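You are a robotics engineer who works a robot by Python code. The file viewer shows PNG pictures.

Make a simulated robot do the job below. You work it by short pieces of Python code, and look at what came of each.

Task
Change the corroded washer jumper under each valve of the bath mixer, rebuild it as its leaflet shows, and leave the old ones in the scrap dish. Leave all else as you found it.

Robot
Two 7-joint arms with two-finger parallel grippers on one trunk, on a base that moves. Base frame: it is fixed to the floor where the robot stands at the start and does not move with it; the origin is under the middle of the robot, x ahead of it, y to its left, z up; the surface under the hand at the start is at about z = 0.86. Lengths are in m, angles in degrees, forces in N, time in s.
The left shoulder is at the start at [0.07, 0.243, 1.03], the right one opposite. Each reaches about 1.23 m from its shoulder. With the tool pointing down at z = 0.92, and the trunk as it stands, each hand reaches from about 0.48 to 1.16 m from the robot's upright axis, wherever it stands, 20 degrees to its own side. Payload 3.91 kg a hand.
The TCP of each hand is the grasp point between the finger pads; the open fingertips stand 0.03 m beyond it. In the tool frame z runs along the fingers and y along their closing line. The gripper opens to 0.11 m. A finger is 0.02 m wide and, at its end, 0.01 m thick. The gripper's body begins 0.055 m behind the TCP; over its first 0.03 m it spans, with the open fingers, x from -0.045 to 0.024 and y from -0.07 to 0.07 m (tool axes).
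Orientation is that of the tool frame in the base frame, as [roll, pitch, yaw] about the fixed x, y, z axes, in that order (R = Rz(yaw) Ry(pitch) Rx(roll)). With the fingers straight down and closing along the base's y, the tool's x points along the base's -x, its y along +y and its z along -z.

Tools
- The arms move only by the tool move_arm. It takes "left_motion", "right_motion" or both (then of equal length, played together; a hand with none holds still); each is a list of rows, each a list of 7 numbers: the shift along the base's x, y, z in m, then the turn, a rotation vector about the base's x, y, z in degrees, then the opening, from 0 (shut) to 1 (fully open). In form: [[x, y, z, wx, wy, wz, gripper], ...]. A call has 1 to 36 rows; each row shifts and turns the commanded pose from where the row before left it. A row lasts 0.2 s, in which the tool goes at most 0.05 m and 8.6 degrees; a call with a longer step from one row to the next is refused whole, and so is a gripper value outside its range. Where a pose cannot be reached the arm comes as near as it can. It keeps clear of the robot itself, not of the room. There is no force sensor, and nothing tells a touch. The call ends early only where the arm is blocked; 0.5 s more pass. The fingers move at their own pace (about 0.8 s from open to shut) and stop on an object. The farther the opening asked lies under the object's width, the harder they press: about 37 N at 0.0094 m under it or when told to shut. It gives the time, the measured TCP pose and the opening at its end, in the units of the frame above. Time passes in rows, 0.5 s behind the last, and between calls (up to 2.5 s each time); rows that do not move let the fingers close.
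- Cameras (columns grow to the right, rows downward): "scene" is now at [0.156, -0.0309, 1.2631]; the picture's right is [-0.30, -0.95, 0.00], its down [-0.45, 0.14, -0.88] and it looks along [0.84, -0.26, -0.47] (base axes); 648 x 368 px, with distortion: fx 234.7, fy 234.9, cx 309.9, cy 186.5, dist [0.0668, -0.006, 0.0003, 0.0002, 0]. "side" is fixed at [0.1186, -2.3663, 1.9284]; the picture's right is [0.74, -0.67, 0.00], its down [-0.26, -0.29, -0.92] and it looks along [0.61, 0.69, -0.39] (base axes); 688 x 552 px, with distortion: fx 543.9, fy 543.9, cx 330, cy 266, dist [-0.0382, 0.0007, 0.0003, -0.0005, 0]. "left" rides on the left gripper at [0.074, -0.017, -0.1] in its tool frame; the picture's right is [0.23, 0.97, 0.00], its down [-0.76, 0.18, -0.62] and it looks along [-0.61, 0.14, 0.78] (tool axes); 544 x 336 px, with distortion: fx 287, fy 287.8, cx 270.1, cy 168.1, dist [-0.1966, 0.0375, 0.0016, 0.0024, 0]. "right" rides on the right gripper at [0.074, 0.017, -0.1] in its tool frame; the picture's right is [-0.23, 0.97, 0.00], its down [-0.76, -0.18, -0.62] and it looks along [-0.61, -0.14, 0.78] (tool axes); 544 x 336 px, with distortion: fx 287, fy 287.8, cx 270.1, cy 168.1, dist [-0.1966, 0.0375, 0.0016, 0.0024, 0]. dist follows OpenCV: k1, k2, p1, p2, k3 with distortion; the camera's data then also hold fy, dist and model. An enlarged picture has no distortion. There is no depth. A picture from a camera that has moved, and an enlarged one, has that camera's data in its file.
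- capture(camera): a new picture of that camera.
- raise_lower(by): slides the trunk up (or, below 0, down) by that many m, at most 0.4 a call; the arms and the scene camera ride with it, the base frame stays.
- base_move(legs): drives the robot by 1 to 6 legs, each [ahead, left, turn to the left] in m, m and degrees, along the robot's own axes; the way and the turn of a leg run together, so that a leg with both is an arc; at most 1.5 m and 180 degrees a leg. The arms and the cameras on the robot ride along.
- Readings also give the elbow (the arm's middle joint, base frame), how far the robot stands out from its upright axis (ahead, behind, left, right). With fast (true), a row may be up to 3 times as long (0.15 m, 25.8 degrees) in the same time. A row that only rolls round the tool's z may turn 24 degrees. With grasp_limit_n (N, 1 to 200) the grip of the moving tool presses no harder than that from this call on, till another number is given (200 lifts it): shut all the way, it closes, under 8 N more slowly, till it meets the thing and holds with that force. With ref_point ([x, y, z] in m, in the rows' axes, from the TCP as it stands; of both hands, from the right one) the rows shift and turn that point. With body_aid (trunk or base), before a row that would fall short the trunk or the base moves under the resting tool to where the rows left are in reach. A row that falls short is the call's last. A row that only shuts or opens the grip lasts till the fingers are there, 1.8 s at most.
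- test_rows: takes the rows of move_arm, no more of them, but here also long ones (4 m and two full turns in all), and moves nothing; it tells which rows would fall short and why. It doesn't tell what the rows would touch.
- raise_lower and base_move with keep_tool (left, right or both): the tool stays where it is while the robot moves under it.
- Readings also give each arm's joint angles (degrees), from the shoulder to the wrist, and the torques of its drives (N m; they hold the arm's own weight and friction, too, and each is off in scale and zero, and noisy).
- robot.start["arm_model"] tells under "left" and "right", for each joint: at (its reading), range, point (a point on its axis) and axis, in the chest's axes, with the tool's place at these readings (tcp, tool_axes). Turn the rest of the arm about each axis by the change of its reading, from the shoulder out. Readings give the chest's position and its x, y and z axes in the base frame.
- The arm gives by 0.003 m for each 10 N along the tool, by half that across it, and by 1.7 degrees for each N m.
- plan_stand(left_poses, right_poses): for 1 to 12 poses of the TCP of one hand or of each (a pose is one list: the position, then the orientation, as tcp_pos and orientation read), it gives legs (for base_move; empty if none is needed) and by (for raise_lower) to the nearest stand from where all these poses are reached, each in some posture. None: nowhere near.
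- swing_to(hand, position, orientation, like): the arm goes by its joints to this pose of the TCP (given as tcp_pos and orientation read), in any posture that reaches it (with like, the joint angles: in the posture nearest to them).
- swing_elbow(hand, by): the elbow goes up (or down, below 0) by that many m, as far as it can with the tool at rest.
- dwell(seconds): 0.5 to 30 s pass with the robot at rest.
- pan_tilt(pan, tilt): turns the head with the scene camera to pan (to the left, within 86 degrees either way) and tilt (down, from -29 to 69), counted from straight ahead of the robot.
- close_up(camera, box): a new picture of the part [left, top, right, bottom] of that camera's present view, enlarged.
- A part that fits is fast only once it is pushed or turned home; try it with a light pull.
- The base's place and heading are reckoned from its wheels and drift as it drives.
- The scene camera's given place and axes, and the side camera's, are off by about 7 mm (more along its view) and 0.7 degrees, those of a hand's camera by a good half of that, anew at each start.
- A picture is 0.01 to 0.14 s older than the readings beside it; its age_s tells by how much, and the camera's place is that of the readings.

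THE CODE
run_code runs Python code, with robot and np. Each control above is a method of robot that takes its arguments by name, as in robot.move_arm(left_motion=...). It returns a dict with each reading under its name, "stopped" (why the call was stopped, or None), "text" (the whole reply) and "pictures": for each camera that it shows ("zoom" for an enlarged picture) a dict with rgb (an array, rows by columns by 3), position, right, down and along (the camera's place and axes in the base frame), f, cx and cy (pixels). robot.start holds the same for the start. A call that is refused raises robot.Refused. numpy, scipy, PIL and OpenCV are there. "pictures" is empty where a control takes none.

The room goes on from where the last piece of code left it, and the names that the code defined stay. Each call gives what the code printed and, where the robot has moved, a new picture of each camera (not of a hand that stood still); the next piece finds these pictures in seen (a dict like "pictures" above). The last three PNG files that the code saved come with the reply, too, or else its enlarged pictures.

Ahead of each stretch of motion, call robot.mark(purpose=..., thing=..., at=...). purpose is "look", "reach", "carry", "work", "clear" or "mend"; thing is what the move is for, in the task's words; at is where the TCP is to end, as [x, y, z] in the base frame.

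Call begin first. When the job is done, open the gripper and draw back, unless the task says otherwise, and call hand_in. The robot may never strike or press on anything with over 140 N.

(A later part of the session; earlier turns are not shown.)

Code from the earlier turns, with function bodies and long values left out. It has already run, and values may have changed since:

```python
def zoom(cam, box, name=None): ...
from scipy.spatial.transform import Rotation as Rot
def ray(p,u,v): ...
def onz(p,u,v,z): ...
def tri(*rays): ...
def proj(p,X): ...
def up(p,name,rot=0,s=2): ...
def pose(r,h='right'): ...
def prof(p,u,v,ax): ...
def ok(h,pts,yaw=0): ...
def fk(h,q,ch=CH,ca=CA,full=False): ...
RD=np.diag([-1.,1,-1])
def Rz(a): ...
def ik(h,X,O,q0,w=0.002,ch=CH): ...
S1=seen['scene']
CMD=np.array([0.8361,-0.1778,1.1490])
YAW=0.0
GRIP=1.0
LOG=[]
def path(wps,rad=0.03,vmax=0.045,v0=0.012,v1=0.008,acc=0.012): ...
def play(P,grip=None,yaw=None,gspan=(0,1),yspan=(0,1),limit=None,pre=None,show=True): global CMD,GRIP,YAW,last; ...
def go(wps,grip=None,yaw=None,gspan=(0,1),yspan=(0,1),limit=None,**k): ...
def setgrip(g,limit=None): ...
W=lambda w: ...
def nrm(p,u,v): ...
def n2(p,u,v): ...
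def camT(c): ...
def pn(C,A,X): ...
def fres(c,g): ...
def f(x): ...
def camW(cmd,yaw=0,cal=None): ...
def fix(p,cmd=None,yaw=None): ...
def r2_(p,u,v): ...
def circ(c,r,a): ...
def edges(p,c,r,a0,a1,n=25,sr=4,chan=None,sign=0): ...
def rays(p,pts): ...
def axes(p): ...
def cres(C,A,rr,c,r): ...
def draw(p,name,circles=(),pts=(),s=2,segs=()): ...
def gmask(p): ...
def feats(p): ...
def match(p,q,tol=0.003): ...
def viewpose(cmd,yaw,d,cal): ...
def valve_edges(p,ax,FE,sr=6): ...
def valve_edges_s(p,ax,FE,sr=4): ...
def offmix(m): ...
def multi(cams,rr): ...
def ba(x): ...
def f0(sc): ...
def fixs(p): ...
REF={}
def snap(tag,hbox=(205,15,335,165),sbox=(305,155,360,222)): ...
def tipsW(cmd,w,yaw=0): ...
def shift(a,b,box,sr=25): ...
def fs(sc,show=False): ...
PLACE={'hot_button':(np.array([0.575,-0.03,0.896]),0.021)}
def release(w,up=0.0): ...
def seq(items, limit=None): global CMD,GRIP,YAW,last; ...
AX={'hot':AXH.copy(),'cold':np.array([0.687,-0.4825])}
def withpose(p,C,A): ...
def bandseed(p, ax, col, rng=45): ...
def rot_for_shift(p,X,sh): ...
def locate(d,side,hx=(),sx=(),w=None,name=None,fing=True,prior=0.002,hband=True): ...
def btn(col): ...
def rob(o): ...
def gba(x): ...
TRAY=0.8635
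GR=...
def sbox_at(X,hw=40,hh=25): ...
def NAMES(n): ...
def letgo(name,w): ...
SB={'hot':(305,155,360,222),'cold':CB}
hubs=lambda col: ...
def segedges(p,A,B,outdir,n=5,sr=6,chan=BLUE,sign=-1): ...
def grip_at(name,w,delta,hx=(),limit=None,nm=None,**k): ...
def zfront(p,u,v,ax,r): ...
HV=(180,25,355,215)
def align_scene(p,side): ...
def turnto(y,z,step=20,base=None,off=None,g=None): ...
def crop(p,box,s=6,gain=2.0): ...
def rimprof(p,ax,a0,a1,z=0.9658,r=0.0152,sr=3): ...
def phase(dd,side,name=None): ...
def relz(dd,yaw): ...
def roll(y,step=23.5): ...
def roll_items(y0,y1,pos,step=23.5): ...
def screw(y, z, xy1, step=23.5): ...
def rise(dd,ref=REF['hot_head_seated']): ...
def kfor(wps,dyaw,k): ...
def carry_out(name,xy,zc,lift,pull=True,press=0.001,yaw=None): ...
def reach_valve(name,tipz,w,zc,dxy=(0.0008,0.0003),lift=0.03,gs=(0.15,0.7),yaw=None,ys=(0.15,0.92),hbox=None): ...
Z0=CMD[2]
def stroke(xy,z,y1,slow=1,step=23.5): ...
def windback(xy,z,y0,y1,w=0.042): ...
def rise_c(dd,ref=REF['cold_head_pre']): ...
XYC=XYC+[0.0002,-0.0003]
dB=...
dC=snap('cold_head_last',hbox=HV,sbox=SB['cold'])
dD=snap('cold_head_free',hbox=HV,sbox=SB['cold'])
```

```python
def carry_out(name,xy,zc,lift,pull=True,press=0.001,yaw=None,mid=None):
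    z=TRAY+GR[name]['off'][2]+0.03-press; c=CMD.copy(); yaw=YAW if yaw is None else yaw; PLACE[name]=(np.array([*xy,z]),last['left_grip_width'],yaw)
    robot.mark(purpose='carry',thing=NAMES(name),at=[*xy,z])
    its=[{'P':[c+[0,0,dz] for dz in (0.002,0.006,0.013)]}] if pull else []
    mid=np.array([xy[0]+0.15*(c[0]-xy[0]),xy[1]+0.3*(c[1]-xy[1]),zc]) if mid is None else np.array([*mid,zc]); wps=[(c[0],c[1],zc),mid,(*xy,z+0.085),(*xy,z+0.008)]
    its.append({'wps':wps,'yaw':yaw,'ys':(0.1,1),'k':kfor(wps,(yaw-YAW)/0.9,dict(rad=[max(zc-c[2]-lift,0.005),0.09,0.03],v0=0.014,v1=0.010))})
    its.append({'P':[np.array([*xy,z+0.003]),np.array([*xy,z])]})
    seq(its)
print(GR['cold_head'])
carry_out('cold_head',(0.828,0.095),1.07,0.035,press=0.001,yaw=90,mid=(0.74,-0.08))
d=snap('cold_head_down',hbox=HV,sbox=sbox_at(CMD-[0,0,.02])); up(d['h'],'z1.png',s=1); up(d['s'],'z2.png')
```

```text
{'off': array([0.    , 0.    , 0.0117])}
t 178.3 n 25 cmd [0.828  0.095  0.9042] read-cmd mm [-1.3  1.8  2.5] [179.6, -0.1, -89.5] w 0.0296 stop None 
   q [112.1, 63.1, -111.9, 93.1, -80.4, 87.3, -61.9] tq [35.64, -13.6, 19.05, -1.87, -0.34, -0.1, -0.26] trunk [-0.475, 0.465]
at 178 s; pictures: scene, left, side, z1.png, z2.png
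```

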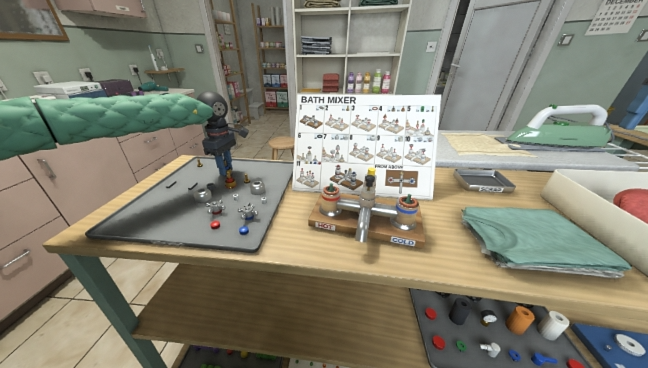

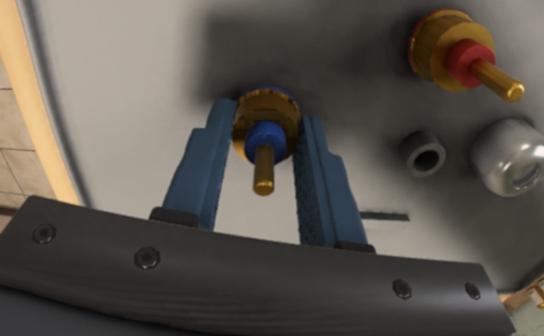

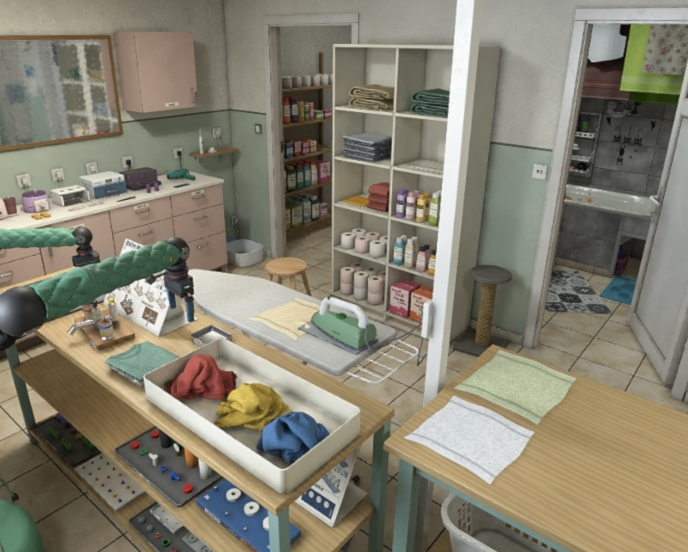

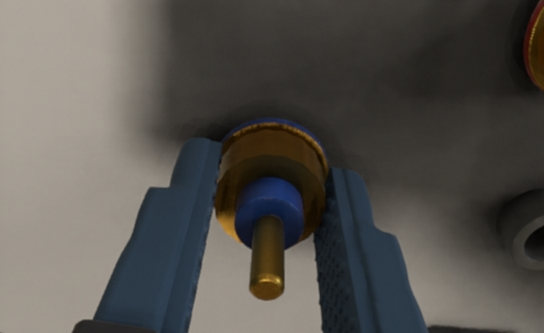

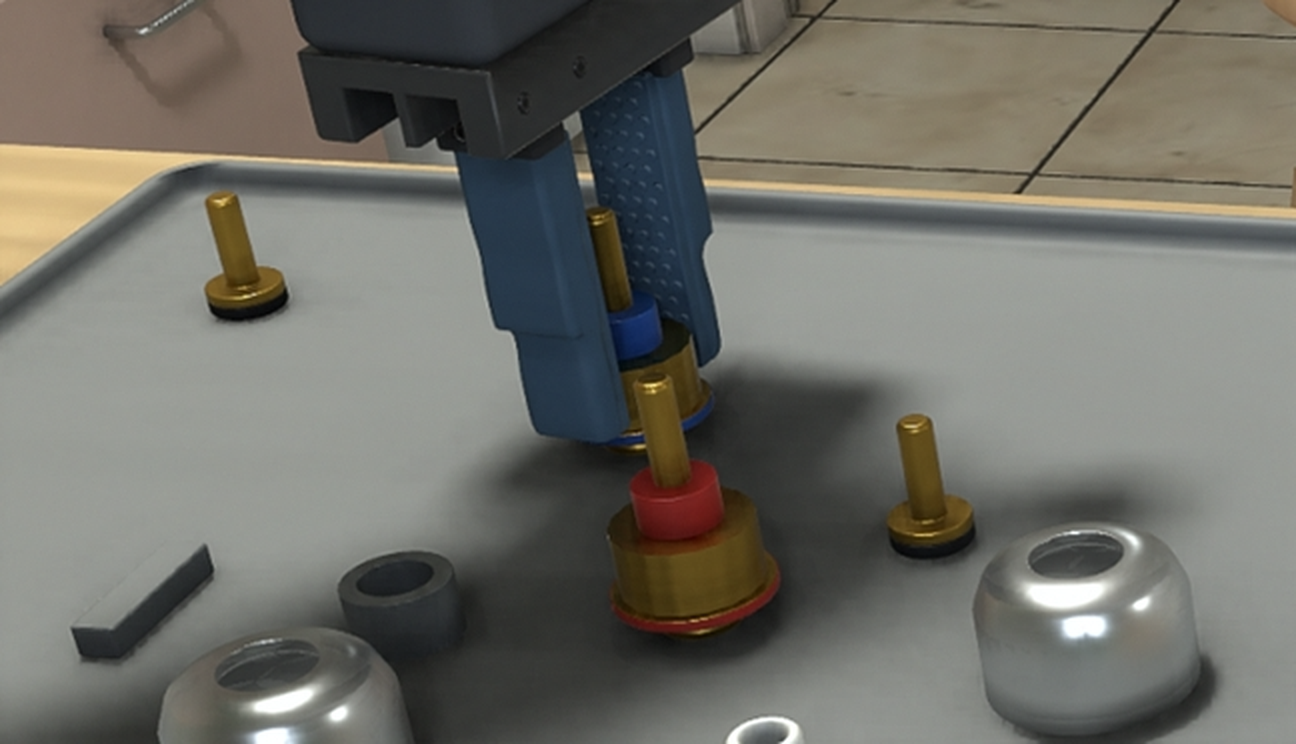

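```python
d2=letgo('cold_head',0.044); print(shift(d['h'],d2['h'],(240,175,305,300)))
sd_=fixs(zoom('scene',[445,158,525,203])); up(sd_,'z1.png')
rd=zoom('right',[335,75,465,185]); up(rd,'z2.png')
sv=zoom('scene',[310,168,430,225]); up(sv,'z3.png')
```

```text
t 179.7 n 1 cmd [0.828  0.095  0.9042] read-cmd mm [-2.3  0.7  1. ] [179.6, -0.1, -89.5] w 0.0439 stop None 
   q [111.9, 63.1, -111.9, 93.1, -80.4, 87.1, -61.8] tq [39.05, -16.3, 19.56, -2.51, -0.25, 0.37, -0.06] trunk [-0.475, 0.465]
(array([2.389 , 6.5172]), np.float32(0.98344696))
at 180 s; pictures: scene, left, side, z1.png, z2.png, z3.png
```

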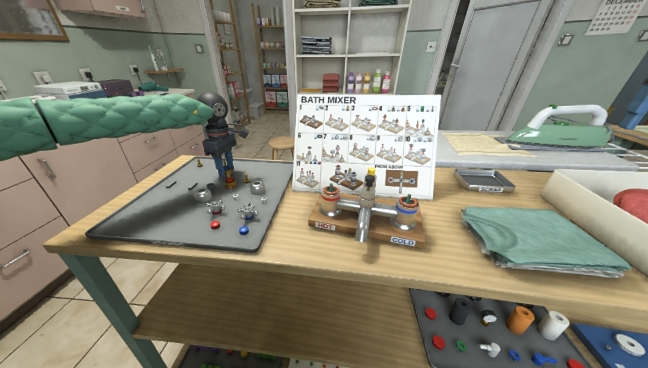

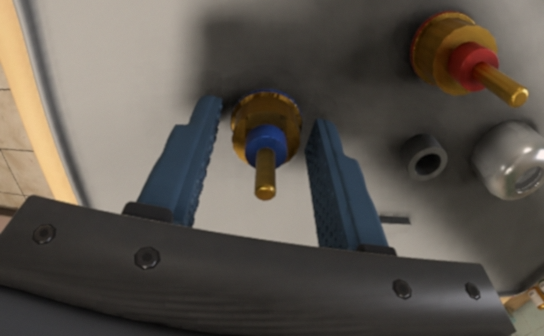

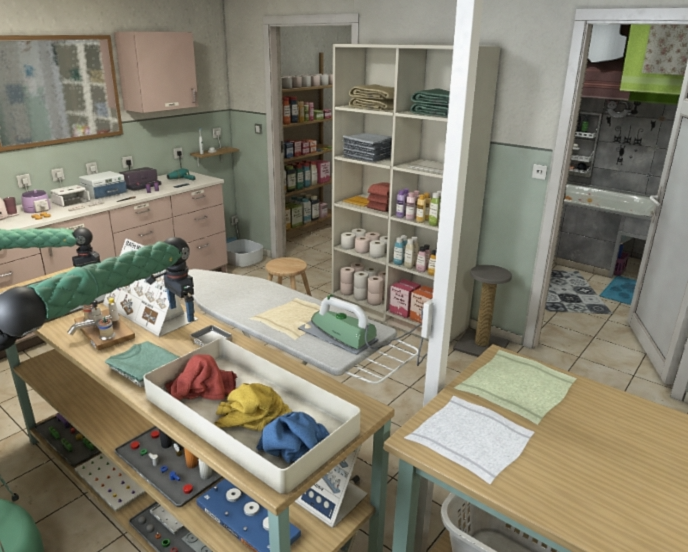

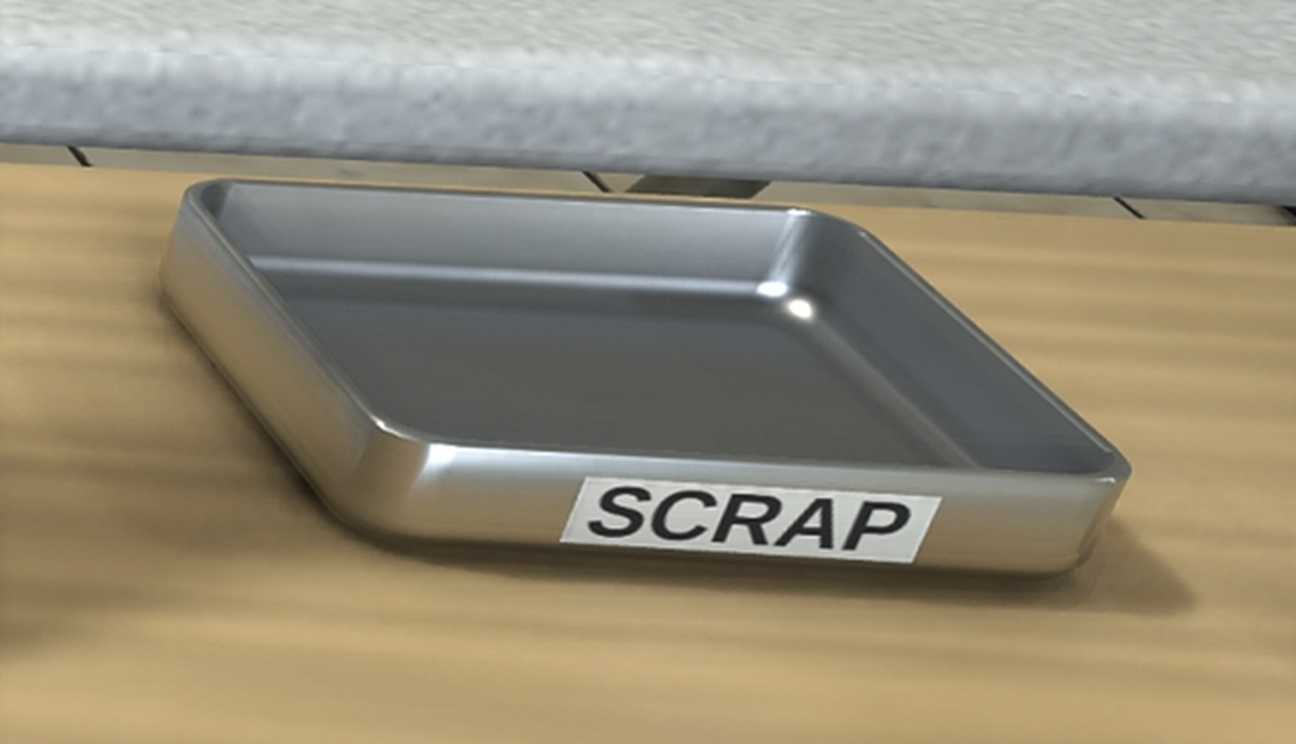

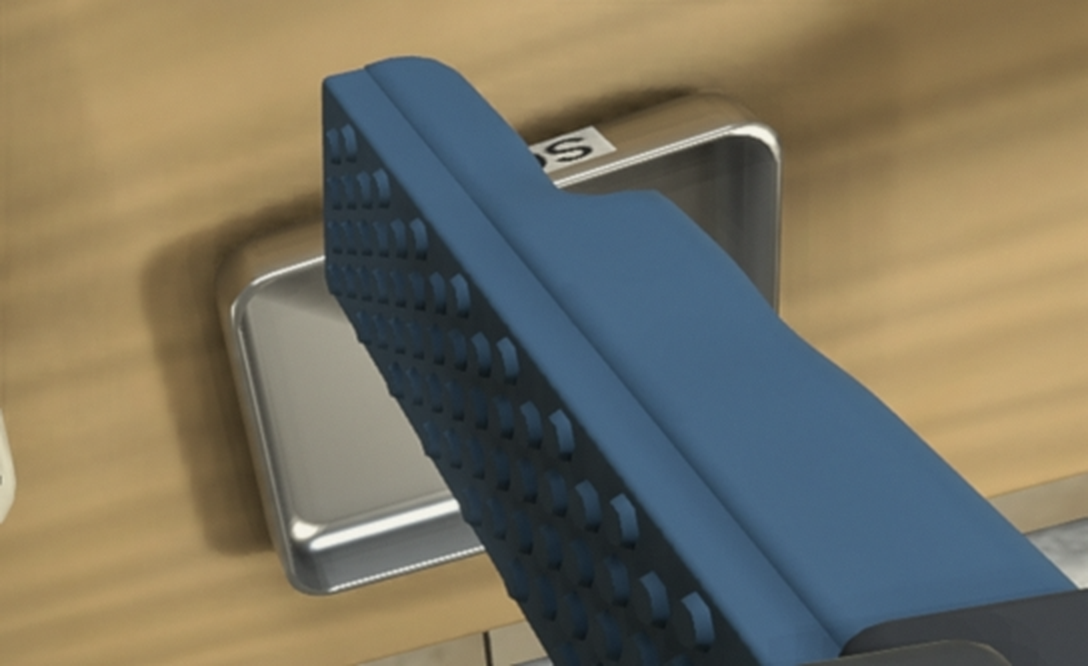

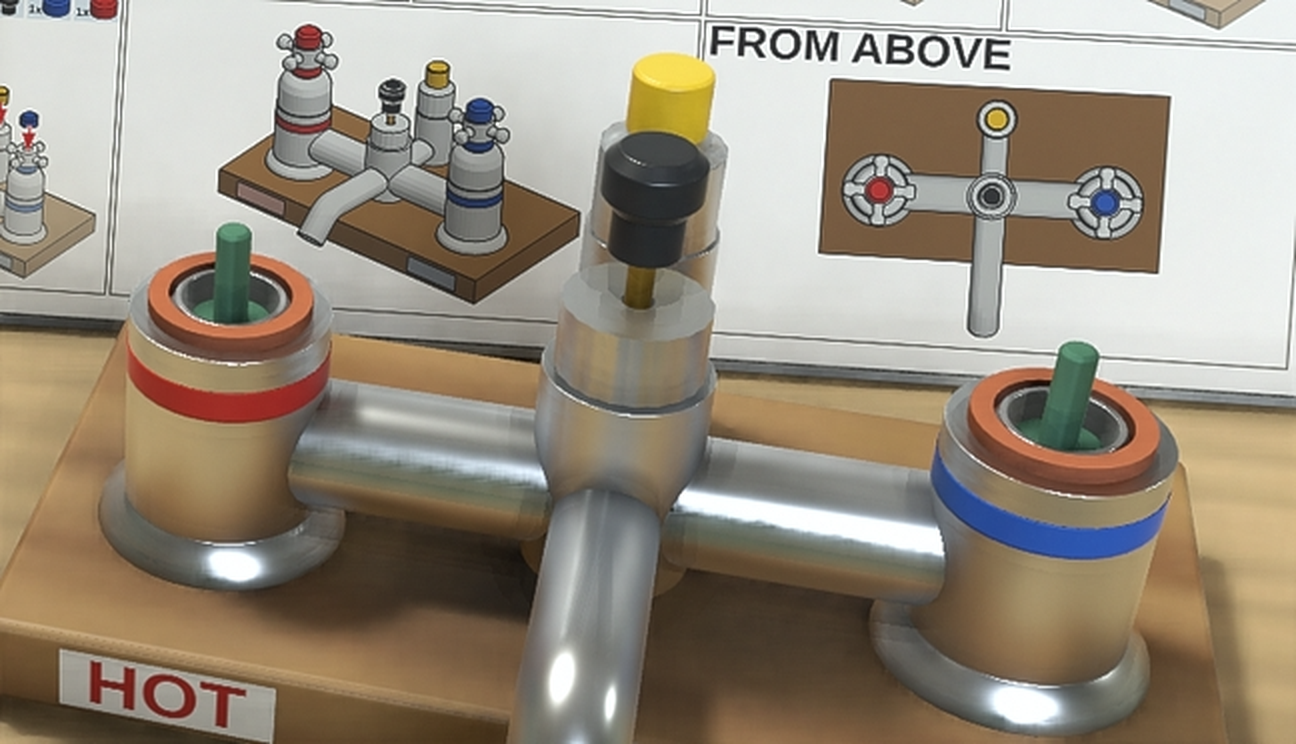

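```python
for n,a,b in [('near-left',(392,434),(768,132)),('near-right',(1125,474),(236,300)),('far-right',(835,215),(305,590))]:
    print(n,tri(r2_(sd_,*a),r2_(rd,*b)))
for z in (0.88,0.885): print(z,[onz(sd_,(u-.5)/2,(v-.5)/2,z).round(4) for u,v in [(392,434),(1125,474),(835,215),(196,185)]])
print('base',onz(sd_,700/2,565/2,0.861))
def test(wps,yaws,g=0.1):
    rows=[];c=CMD.copy();y=YAW
    for p,yy in zip(wps,yaws): rows.append([*(np.array(p)-c),0,0,yy-y,g]); c=np.array(p); y=yy
    print(robot.test_rows(left_motion=rows)['text'])
test([CMD+[0,0,.08],(0.74,-0.1,1.06),(0.691,-0.302,1.05),(0.691,-0.302,0.982),(0.691,-0.302,1.07),(0.72,-0.58,1.07),(0.945,-0.715,1.0),(0.945,-0.715,0.91),(0.945,-0.715,1.0),(0.95,-0.75,1.0),(0.95,-0.75,0.91)],[90,30,0,0,0,0,0,0,0,0,0])
```

```text
near-left (array([ 0.9268, -0.6777,  0.8851]), [0.0051276276910122934, 0.005127627691012423])
near-right (array([ 0.9457, -0.8007,  0.8843]), [0.00627408243203663, 0.006274082432036715])
far-right (array([ 1.0469, -0.7852,  0.8849]), [0.006103579614687934, 0.006103579614687844])
0.88 [array([ 0.9462, -0.6809,  0.88  ]), array([ 0.9645, -0.8045,  0.88  ]), array([ 1.0704, -0.7906,  0.88  ]), array([ 1.0522, -0.6686,  0.88  ])]
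0.885 [array([ 0.9361, -0.6771,  0.885 ]), array([ 0.9542, -0.7991,  0.885 ]), array([ 1.0587, -0.7854,  0.885 ]), array([ 1.0407, -0.665 ,  0.885 ])]
base [ 0.9449 -0.7369  0.861 ]
every row is in reach
at 180 s; pictures: scene, side
```

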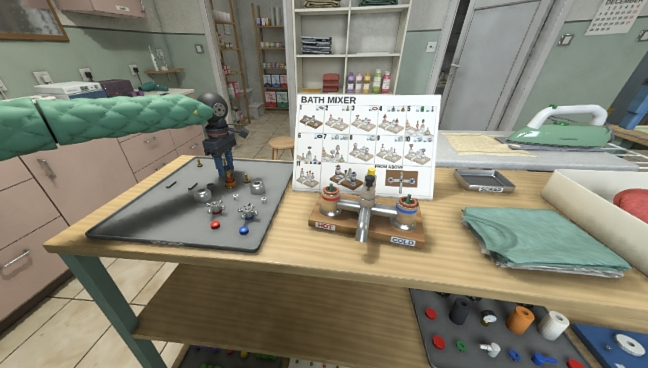

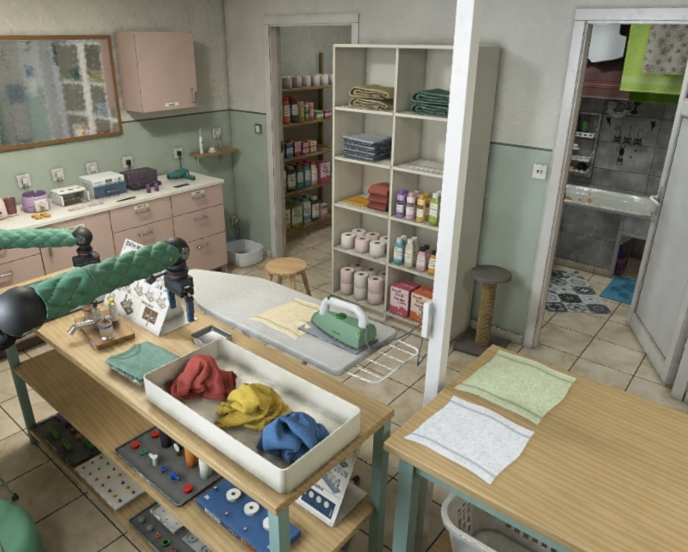

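```python
for t in [(0.966,-0.706),(0.972,-0.742),(0.985,-0.742),(1.0,-0.706)]:
    print(t,end=' '); test([CMD+[0,0,.08],(0.74,-0.1,1.06),(0.691,-0.302,1.05),(0.72,-0.56,1.06),(0.86,-0.68,1.01),(*t,0.97),(*t,0.91)],[90,30,0,0,0,0,0])
chn=np.array(last['chest position']); 
qq=np.array([107,24,-90,107,-73,92,-96.])
TL,TR_,BR=np.array([0.918,-0.147,1.125]),np.array([0.988,-0.554,1.125]),np.array([0.845,-0.58,0.862])
edge=np.linspace(TR_,BR,30)
for X in [(0.72,-0.56,1.06),(0.80,-0.63,1.035),(0.86,-0.68,1.01),(0.966,-0.706,0.97),(0.966,-0.706,0.91),(0.972,-0.742,0.91)]:
    qq,e,el=ik('left',np.array(X)-[0.011,0,-0.008],RD,qq,ch=chn); pts=fk('left',qq,chn,full=True)[2]+[0.011,0,-0.008]
    fa_=np.linspace(pts[3],pts[5],30); tool=np.linspace(pts[5],X,10)
    print(X,qq.round(0),round(e,4),'forearm-edge',np.linalg.norm(fa_[:,None]-edge[None],axis=2).min().round(3),'tool-edge',np.linalg.norm(tool[:,None]-edge[None],axis=2).min().round(3))
```

```text
(0.966, -0.706) every row is in reach
(0.972, -0.742) left hand would fall short: row 6, 7 (row 6: joint 2 at its end (1 is at the shoulder); short by 0.013 m and 0.0 degrees; no clear posture reaches the last pose from here; it does with the base 0.1 m ahead and 0.0 to the left; it does with the tool turned by [0.0, -30.0, 0.0] degrees about the base axes; with body_aid the robot looks for a place from which the rows are in reach)
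(0.985, -0.742) left hand would fall short: row 6, 7 (row 6: joint 2 at its end (1 is at the shoulder); short by 0.024 m and 0.0 degrees; no clear posture reaches the last pose from here; it does with the base 0.071 m ahead and -0.071 to the left; it does with the tool turned by [-21.0, -21.0, 0.0] degrees about the base axes; with body_aid the robot looks for a place from which the rows are in reach)
(1.0, -0.706) left hand would fall short: row 6, 7 (row 6: joint 2 at its end (1 is at the shoulder); short by 0.014 m and 0.0 degrees; no clear posture reaches the last pose from here; it does with the base 0.1 m ahead and 0.0 to the left; it does with the tool turned by [0.0, -30.0, 0.0] degrees about the base axes; with body_aid the robot looks for a place from which the rows are in reach)
(0.72, -0.56, 1.06) [ 118.   14.  -99.   95.  -63.   86. -102.] 0.0 forearm-edge 0.295 tool-edge 0.205
(0.8, -0.63, 1.035) [ 114.    4. -100.   79.  -65.   87. -108.] 0.0 forearm-edge 0.226 tool-edge 0.137
(0.86, -0.68, 1.01) [ 109.   -3.  -99.   64.  -68.   89. -114.] 0.0 forearm-edge 0.187 tool-edge 0.126
(0.966, -0.706, 0.97) [ 101.  -16.  -96.   33.  -77.   94. -131.] 0.0 forearm-edge 0.123 tool-edge 0.146
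(0.966, -0.706, 0.91) [  97.  -15.  -96.   36.  -80.   91. -129.] 0.0 forearm-edge 0.097 tool-edge 0.146
(0.972, -0.742, 0.91) [  95.  -23.  -91.   22.  -85.   93. -135.] 0.0004 forearm-edge 0.127 tool-edge 0.182
at 180 s; pictures: scene, side
```

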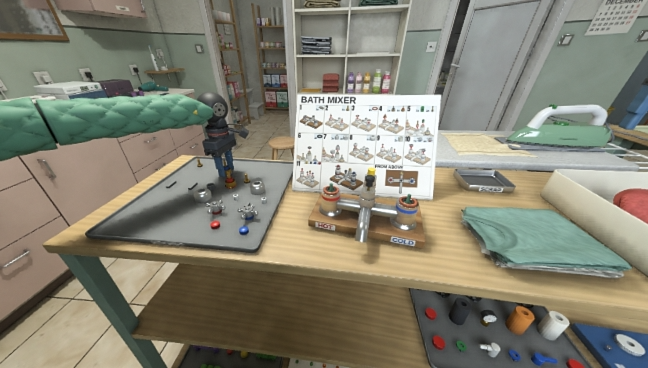

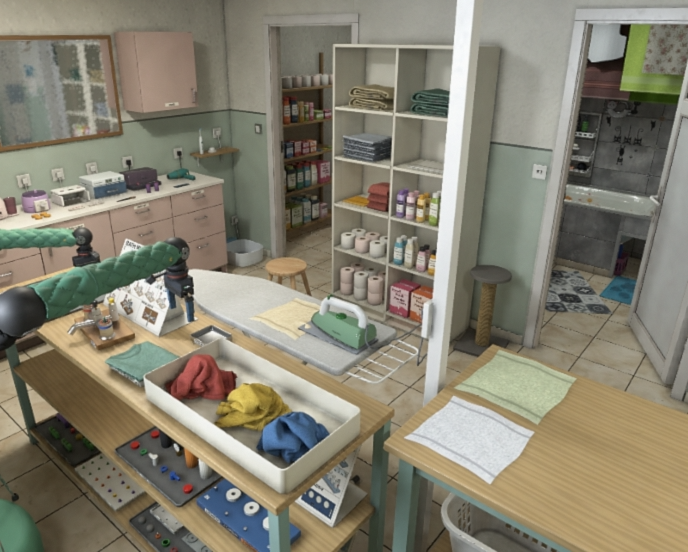

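```python
PITCH=0.0
def seq(items,limit=None):
    global CMD,GRIP,last,YAW,PITCH
    rows=[]; c0,g0,y0,t0=CMD.copy(),GRIP,YAW,PITCH
    for it in items:
        P=it.get('P')
        if 'wps' in it: P=path(it['wps'],**it.get('k',{}))
        if P is None: P=[CMD.copy()]
        P=np.atleast_2d(P); n=len(P); g1=it.get('g',GRIP); y1=it.get('yaw',YAW); t1=it.get('pitch',PITCH); sp=it.get('gs',(0,1)); ys=it.get('ys',(0,1)); ts=it.get('ts',(0,1)); py=YAW; pt=PITCH
        for i,p in enumerate(P):
            f=lambda sp: float(np.clip(((i+1)/n-sp[0])/max(sp[1]-sp[0],1e-6),0,1))
            y=YAW+(y1-YAW)*f(ys); t=PITCH+(t1-PITCH)*f(ts)
            if t==0 and pt==0: rv=[0,0,float(y-py)]
            else: rv=[float(v) for v in (Rot.from_euler('zy',[y,t],degrees=True)*Rot.from_euler('zy',[py,pt],degrees=True).inv()).as_rotvec(degrees=True)]
            rows.append([*map(float,p-CMD),*rv,float(GRIP+(g1-GRIP)*f(sp))]); CMD=p.copy(); py=y; pt=t
        GRIP=g1; YAW=py; PITCH=pt
    try: r=robot.move_arm(left_motion=rows,**({} if limit is None else {'grasp_limit_n':limit}))
    except robot.Refused:
        CMD,GRIP,YAW,PITCH=c0,g0,y0,t0; raise
    last=r
    LOG.append((CMD.copy(),YAW,np.array(r['left_tcp_pos']),np.array(r['left_orientation']),r['left_grip_width'],np.array(r['left_joint angles']),np.array(r['left_joint torques'])))
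    print('t',r['clock'],'n',len(rows),'cmd',CMD,'read-cmd mm',((np.array(r['left_tcp_pos'])-CMD)*1e3).round(1),r['left_orientation'],'w',r['left_grip_width'],'stop',r['stopped'],'\n   q',r['left_joint angles'],'tq',r['left_joint torques'],'trunk',r['trunk travel left (down, up)'])
    if r['stopped']: print(r['text'])
    return r
def reach_valve(name,tipz,w,zc,dxy=(0.0008,0.0003),lift=0.03,gs=(0.15,0.7),yaw=None,ys=(0.15,0.92),hbox=None,mid=None):
    side=name.split('_')[0]; ax=AX[side]+dxy; c=CMD.copy(); z=tipz+0.03; yaw=YAW if yaw is None else yaw
    robot.mark(purpose='reach',thing=NAMES(name),at=[*ax,z])
    mid=np.array([c[0]+0.15*(ax[0]-c[0]),c[1]+0.3*(ax[1]-c[1]),zc]) if mid is None else np.array([*mid,zc]); wps=[c+[0,0,lift+0.04],mid,(*ax,zc),(*ax,z)]
    k=kfor(wps,(yaw-YAW)/(ys[1]-ys[0]),dict(rad=[0.04,0.07,max(min(0.03,zc-z-0.025),0.005)],v1=0.006))
    seq([{'wps':wps,'g':W(w),'gs':gs,'yaw':yaw,'ys':ys,'k':k}])
    return snap(name+'_pre',hbox=hbox or HV,sbox=SB[side])
d=reach_valve('hot_old',0.9520,0.022,1.04,dxy=(0.0003,0.0006),lift=0.05,yaw=0,gs=(0.4,0.8),mid=(0.75,-0.08))
tip=locate(d,'hot',name=('z1.png','z2.png'))
```

```text
t 183.8 n 16 cmd [ 0.6915 -0.3016  0.982 ] read-cmd mm [-0.2 -1.3  1.5] [179.8, -0.2, -179.7] w 0.0215 stop None 
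   q [112.9, 41.9, -100.0, 116.2, -72.7, 87.7, -107.5] tq [40.23, -7.25, 18.64, -3.62, -0.41, -0.08, 0.05] trunk [-0.475, 0.465]
tip-axis mm [-0.07 -1.07] tip z 0.9533 dev mm [-0.34 -1.71  1.27] rot [-0.03  0.04  0.01] rms 0.45 nf [5, 5]
at 184 s; pictures: scene, left, side, z1.png, z2.png
```

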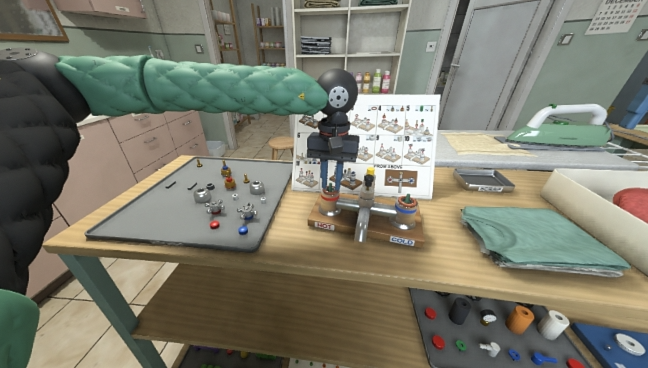

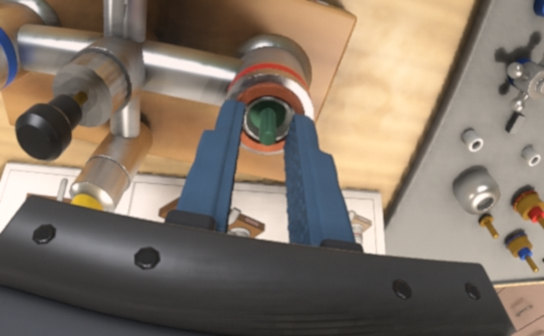

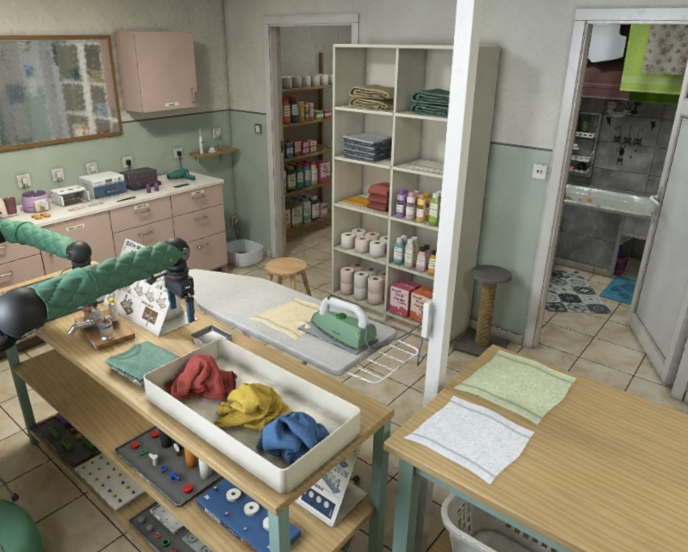

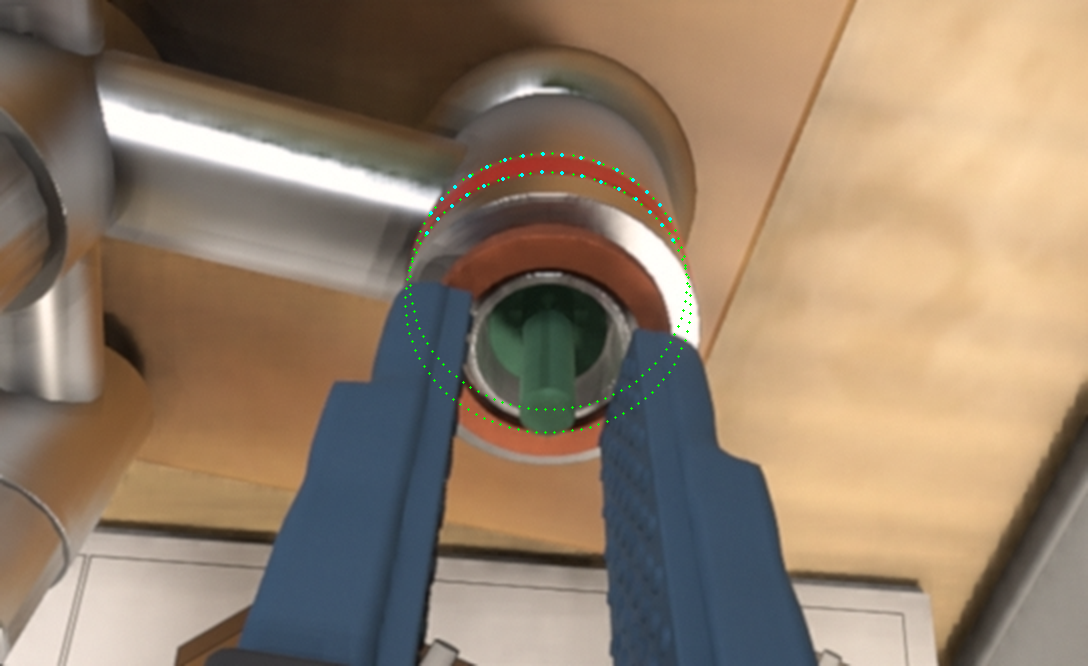

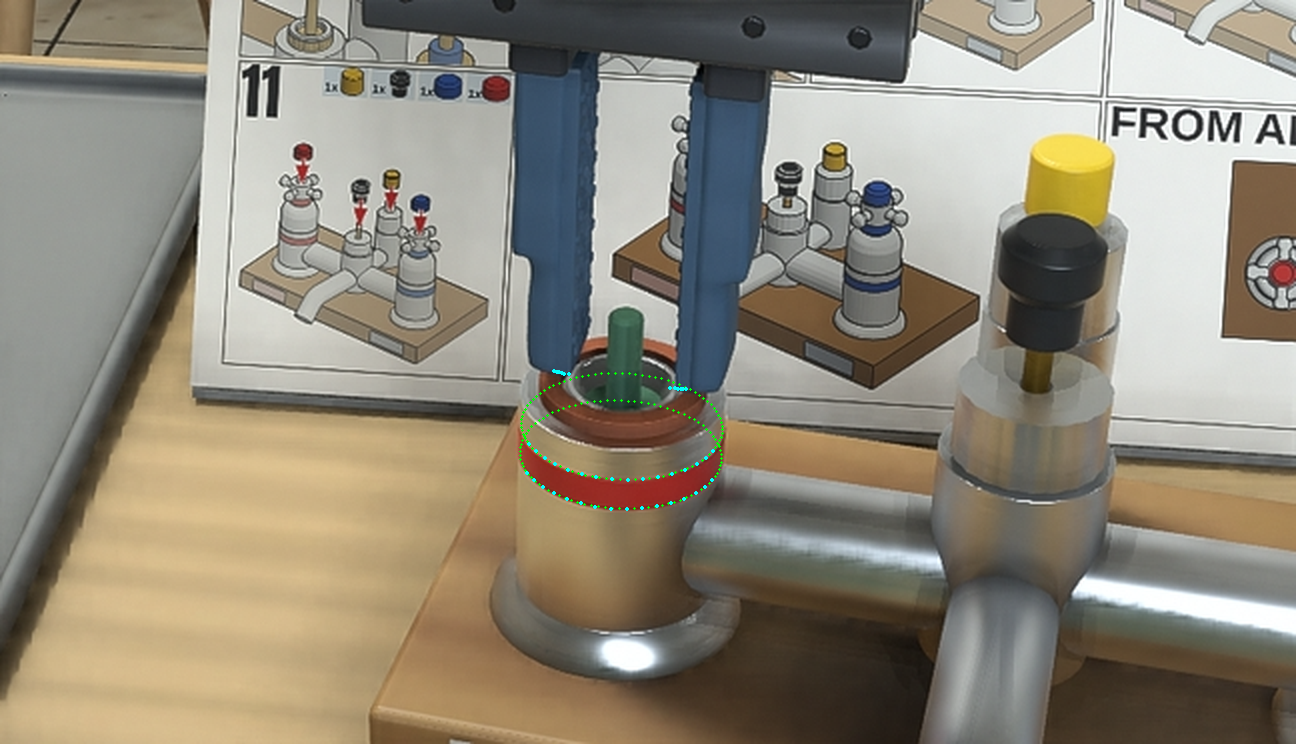

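```python
d=grip_at('hot_old',0.015,np.array([0,0.001,-0.001]))
robot.mark(purpose='work',thing=NAMES('hot_old'),at=list(CMD+[0,0,0.024]))
play([CMD+[0,0,z] for z in (0.002,0.006,0.014,0.024)])
d=snap('hot_old_off',hbox=HV,sbox=SB['hot']); up(d['h'],'z1.png'); up(d['s'],'z2.png'); locate(d,'hot')
```

```text
t 184.8 n 3 cmd [ 0.6915 -0.3006  0.981 ] read-cmd mm [ 0.7 -0.3  1.8] [179.7, -0.4, -179.6] w 0.0067 stop None 
   q [112.8, 42.0, -100.0, 116.2, -72.7, 87.8, -107.6] tq [41.2, -7.28, 18.94, -3.71, -0.28, 0.16, 0.27] trunk [-0.475, 0.465]
tip-axis mm [0.21 1.06] tip z 0.9522 dev mm [-0.06 -0.58  1.18] rot [-0.01  0.08  0.01] rms 0.41 nf [5, 5]
t 186.1 n 4 cmd [ 0.6915 -0.3006  1.005 ] read-cmd mm [-1.7  0.9  1.7] [179.6, -0.3, -179.8] w 0.0067 stop None 
   q [113.8, 41.9, -98.7, 115.4, -71.2, 89.4, -107.9] tq [41.09, -8.03, 17.92, -5.74, -0.52, 0.09, -0.09] trunk [-0.475, 0.465]
tip-axis mm [-0.67  0.44] tip z 0.9761 dev mm [-0.94 -1.2   1.07] rot [ 0.    0.03 -0.  ] rms 0.44 nf [5, 5]
at 186 s; pictures: scene, left, side, z1.png, z2.png
```

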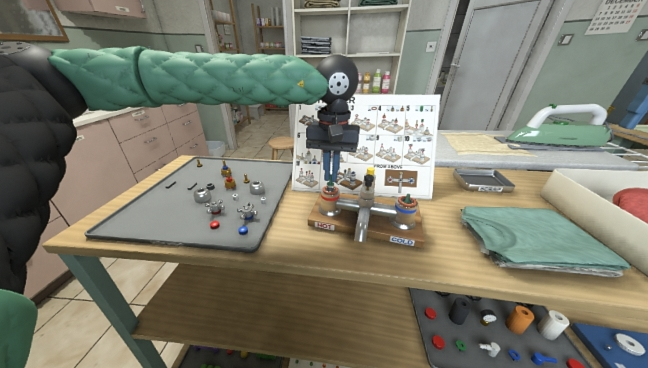

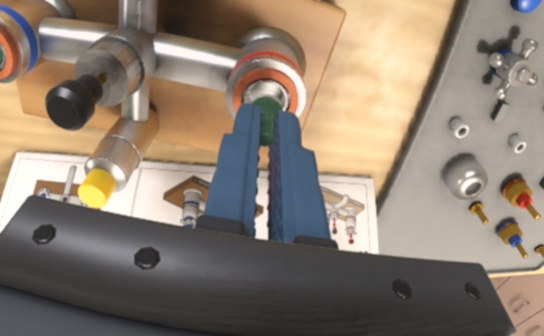

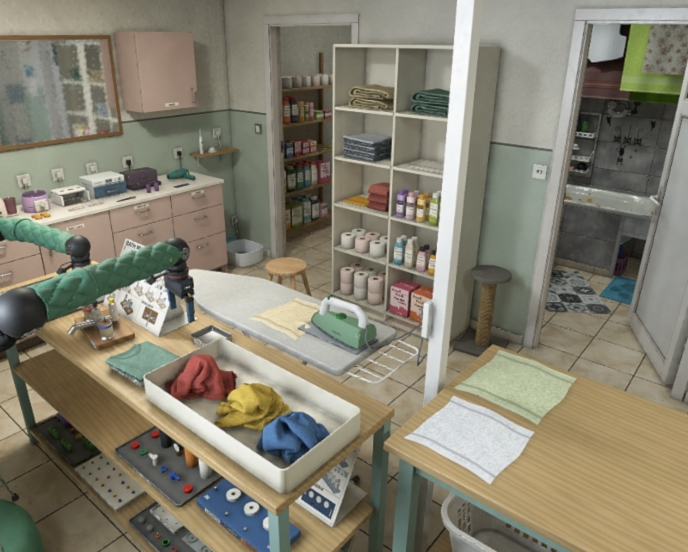

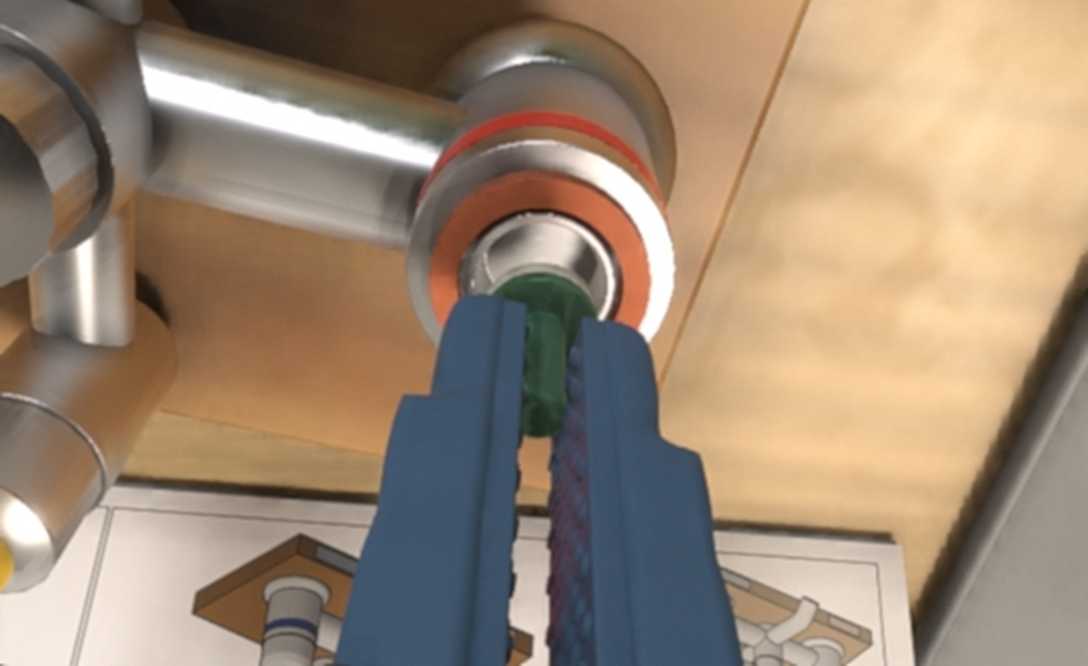

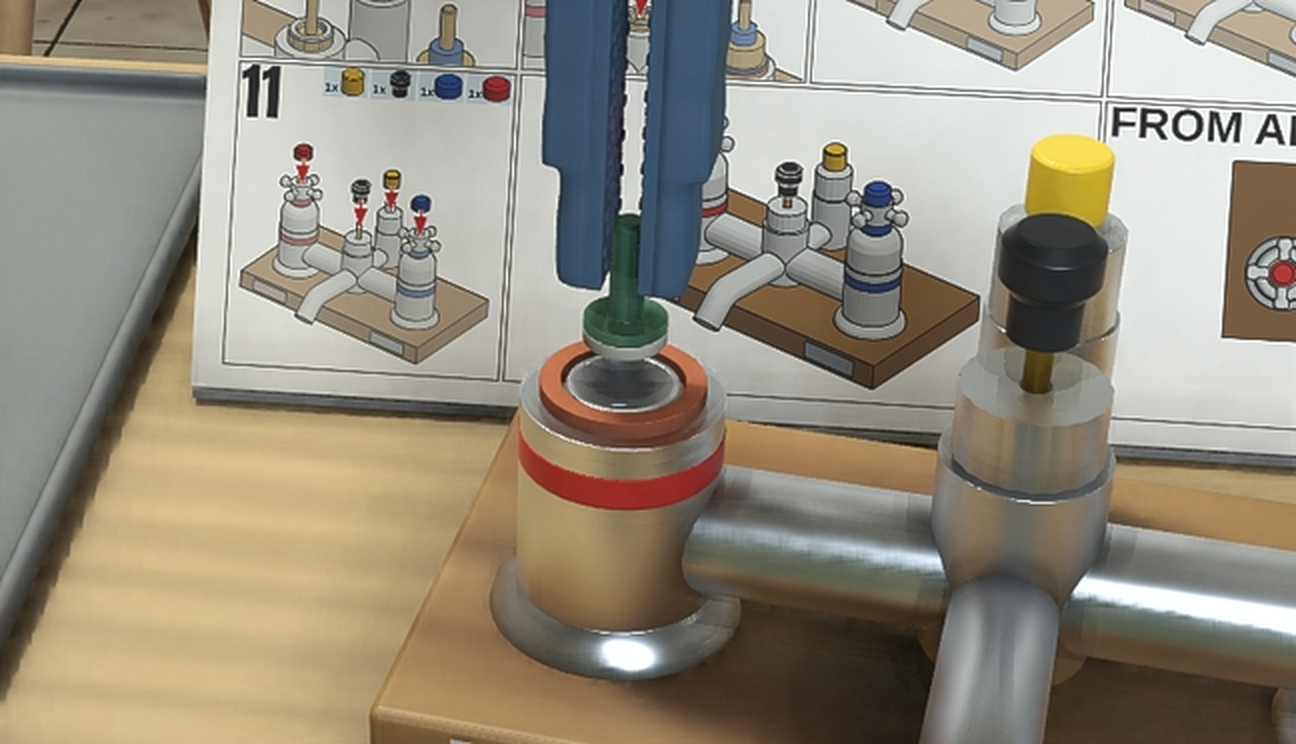

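```python
import inspect
p=robot.capture(camera='scene')['pictures']['scene']; up(p,'sc.png')
p=robot.capture(camera='left')['pictures']['left']; up(p,'lf.png')
uv=proj(fixs(S1),[0.99,-0.73,0.87]); print(uv)
z=zoom('scene',[uv[0]-50,uv[1]-30,uv[0]+50,uv[1]+30],'dish.png')
```

```text
[481.1826 182.3807]
at 186 s; pictures: sc.png, lf.png, dish.png
```

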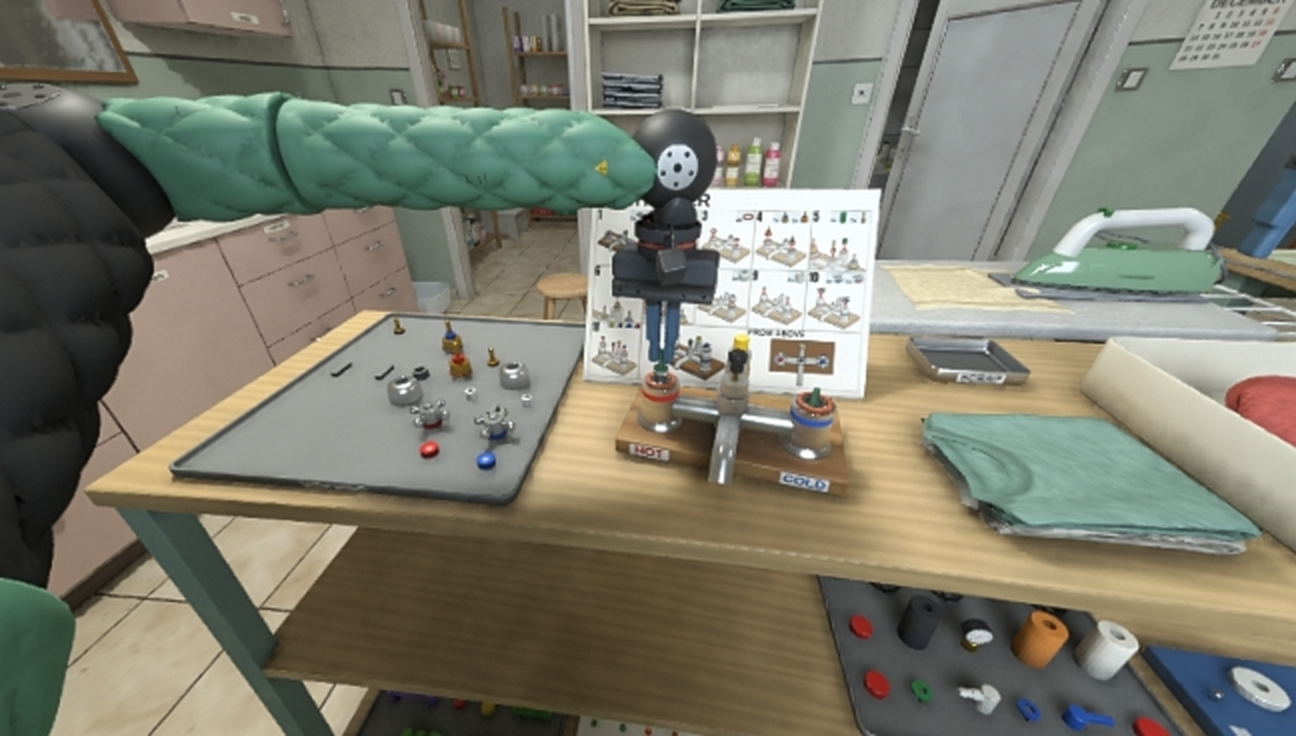

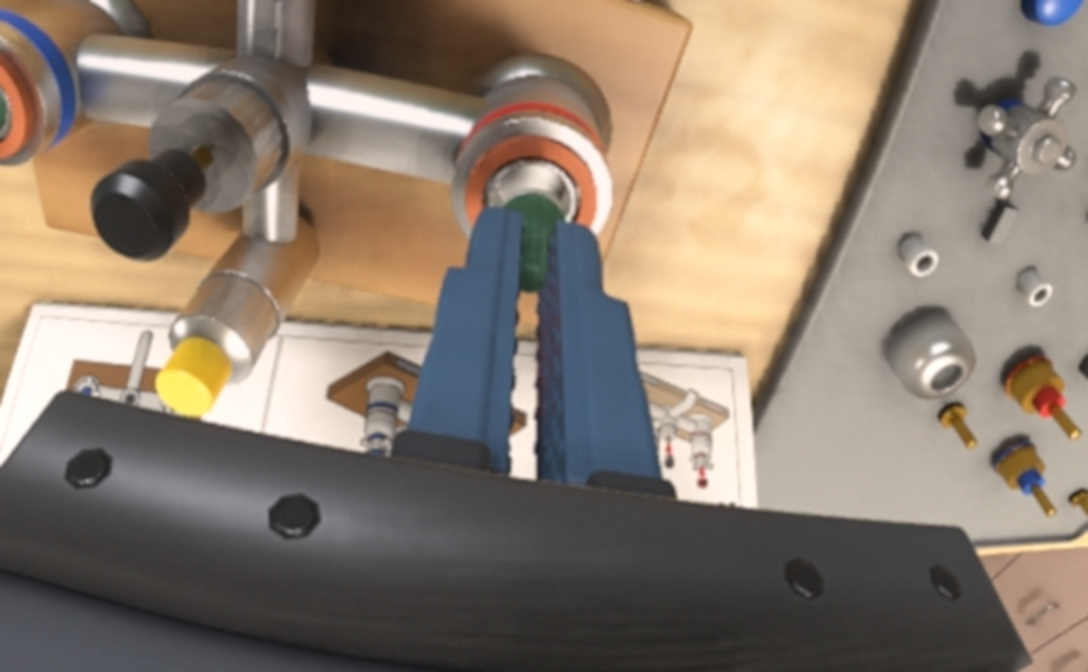

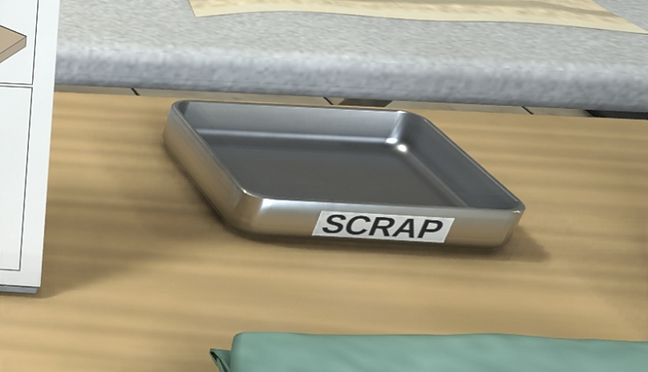

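```python
def rows_of(items):
    # dry run of seq: returns the rows without moving
    global CMD,YAW,GRIP,PITCH
    sv=(CMD.copy(),YAW,GRIP,PITCH); out={}
    class Stop(Exception): pass
    class Fake:
        Refused=robot.Refused
        def move_arm(self,left_motion=None,**k): out['rows']=left_motion; raise Stop()
    g=seq.__globals__; real=g['robot']; g['robot']=Fake()
    try: seq(items)
    except Stop: pass
    finally:
        g['robot']=real; CMD,YAW,GRIP,PITCH=sv[0],sv[1],sv[2],sv[3]
    return out['rows']
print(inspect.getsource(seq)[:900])
for t,pt in [((0.968,-0.745),-10),((0.968,-0.745),-8),((0.965,-0.742),-6)]:
    its=[{'wps':[(0.6915,-0.3006,1.075),(0.72,-0.56,1.075),(0.86,-0.69,1.02),(*t,0.98),(*t,0.920)],'pitch':pt,'ts':(0.4,0.85),'k':dict(rad=[0.035,0.09,0.06,0.03],v0=0.012,v1=0.008)},{'P':[np.array([*t,0.915]),np.array([*t,0.912])]}]
    rows=rows_of(its); print(t,pt,len(rows),robot.test_rows(left_motion=rows)['text'])
print(CMD,YAW,PITCH,GRIP)
```

```text
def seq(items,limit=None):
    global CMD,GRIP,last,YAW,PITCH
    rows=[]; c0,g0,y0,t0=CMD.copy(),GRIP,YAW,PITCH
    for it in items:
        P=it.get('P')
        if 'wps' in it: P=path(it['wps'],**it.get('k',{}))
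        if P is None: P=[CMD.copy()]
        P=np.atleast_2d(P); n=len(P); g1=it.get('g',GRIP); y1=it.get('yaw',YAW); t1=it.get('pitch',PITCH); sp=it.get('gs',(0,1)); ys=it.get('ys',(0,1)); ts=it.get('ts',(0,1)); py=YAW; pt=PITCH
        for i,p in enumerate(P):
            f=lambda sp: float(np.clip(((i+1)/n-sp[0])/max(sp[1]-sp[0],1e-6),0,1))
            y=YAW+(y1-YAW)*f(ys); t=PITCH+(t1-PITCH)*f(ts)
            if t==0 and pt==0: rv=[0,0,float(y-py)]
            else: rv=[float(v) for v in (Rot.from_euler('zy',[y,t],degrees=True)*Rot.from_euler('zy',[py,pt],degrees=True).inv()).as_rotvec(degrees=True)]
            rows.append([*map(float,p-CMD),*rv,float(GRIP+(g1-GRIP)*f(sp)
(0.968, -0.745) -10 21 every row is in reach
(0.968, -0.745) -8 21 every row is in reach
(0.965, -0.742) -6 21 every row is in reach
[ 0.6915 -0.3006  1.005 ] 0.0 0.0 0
at 186 s; pictures: scene, side
```

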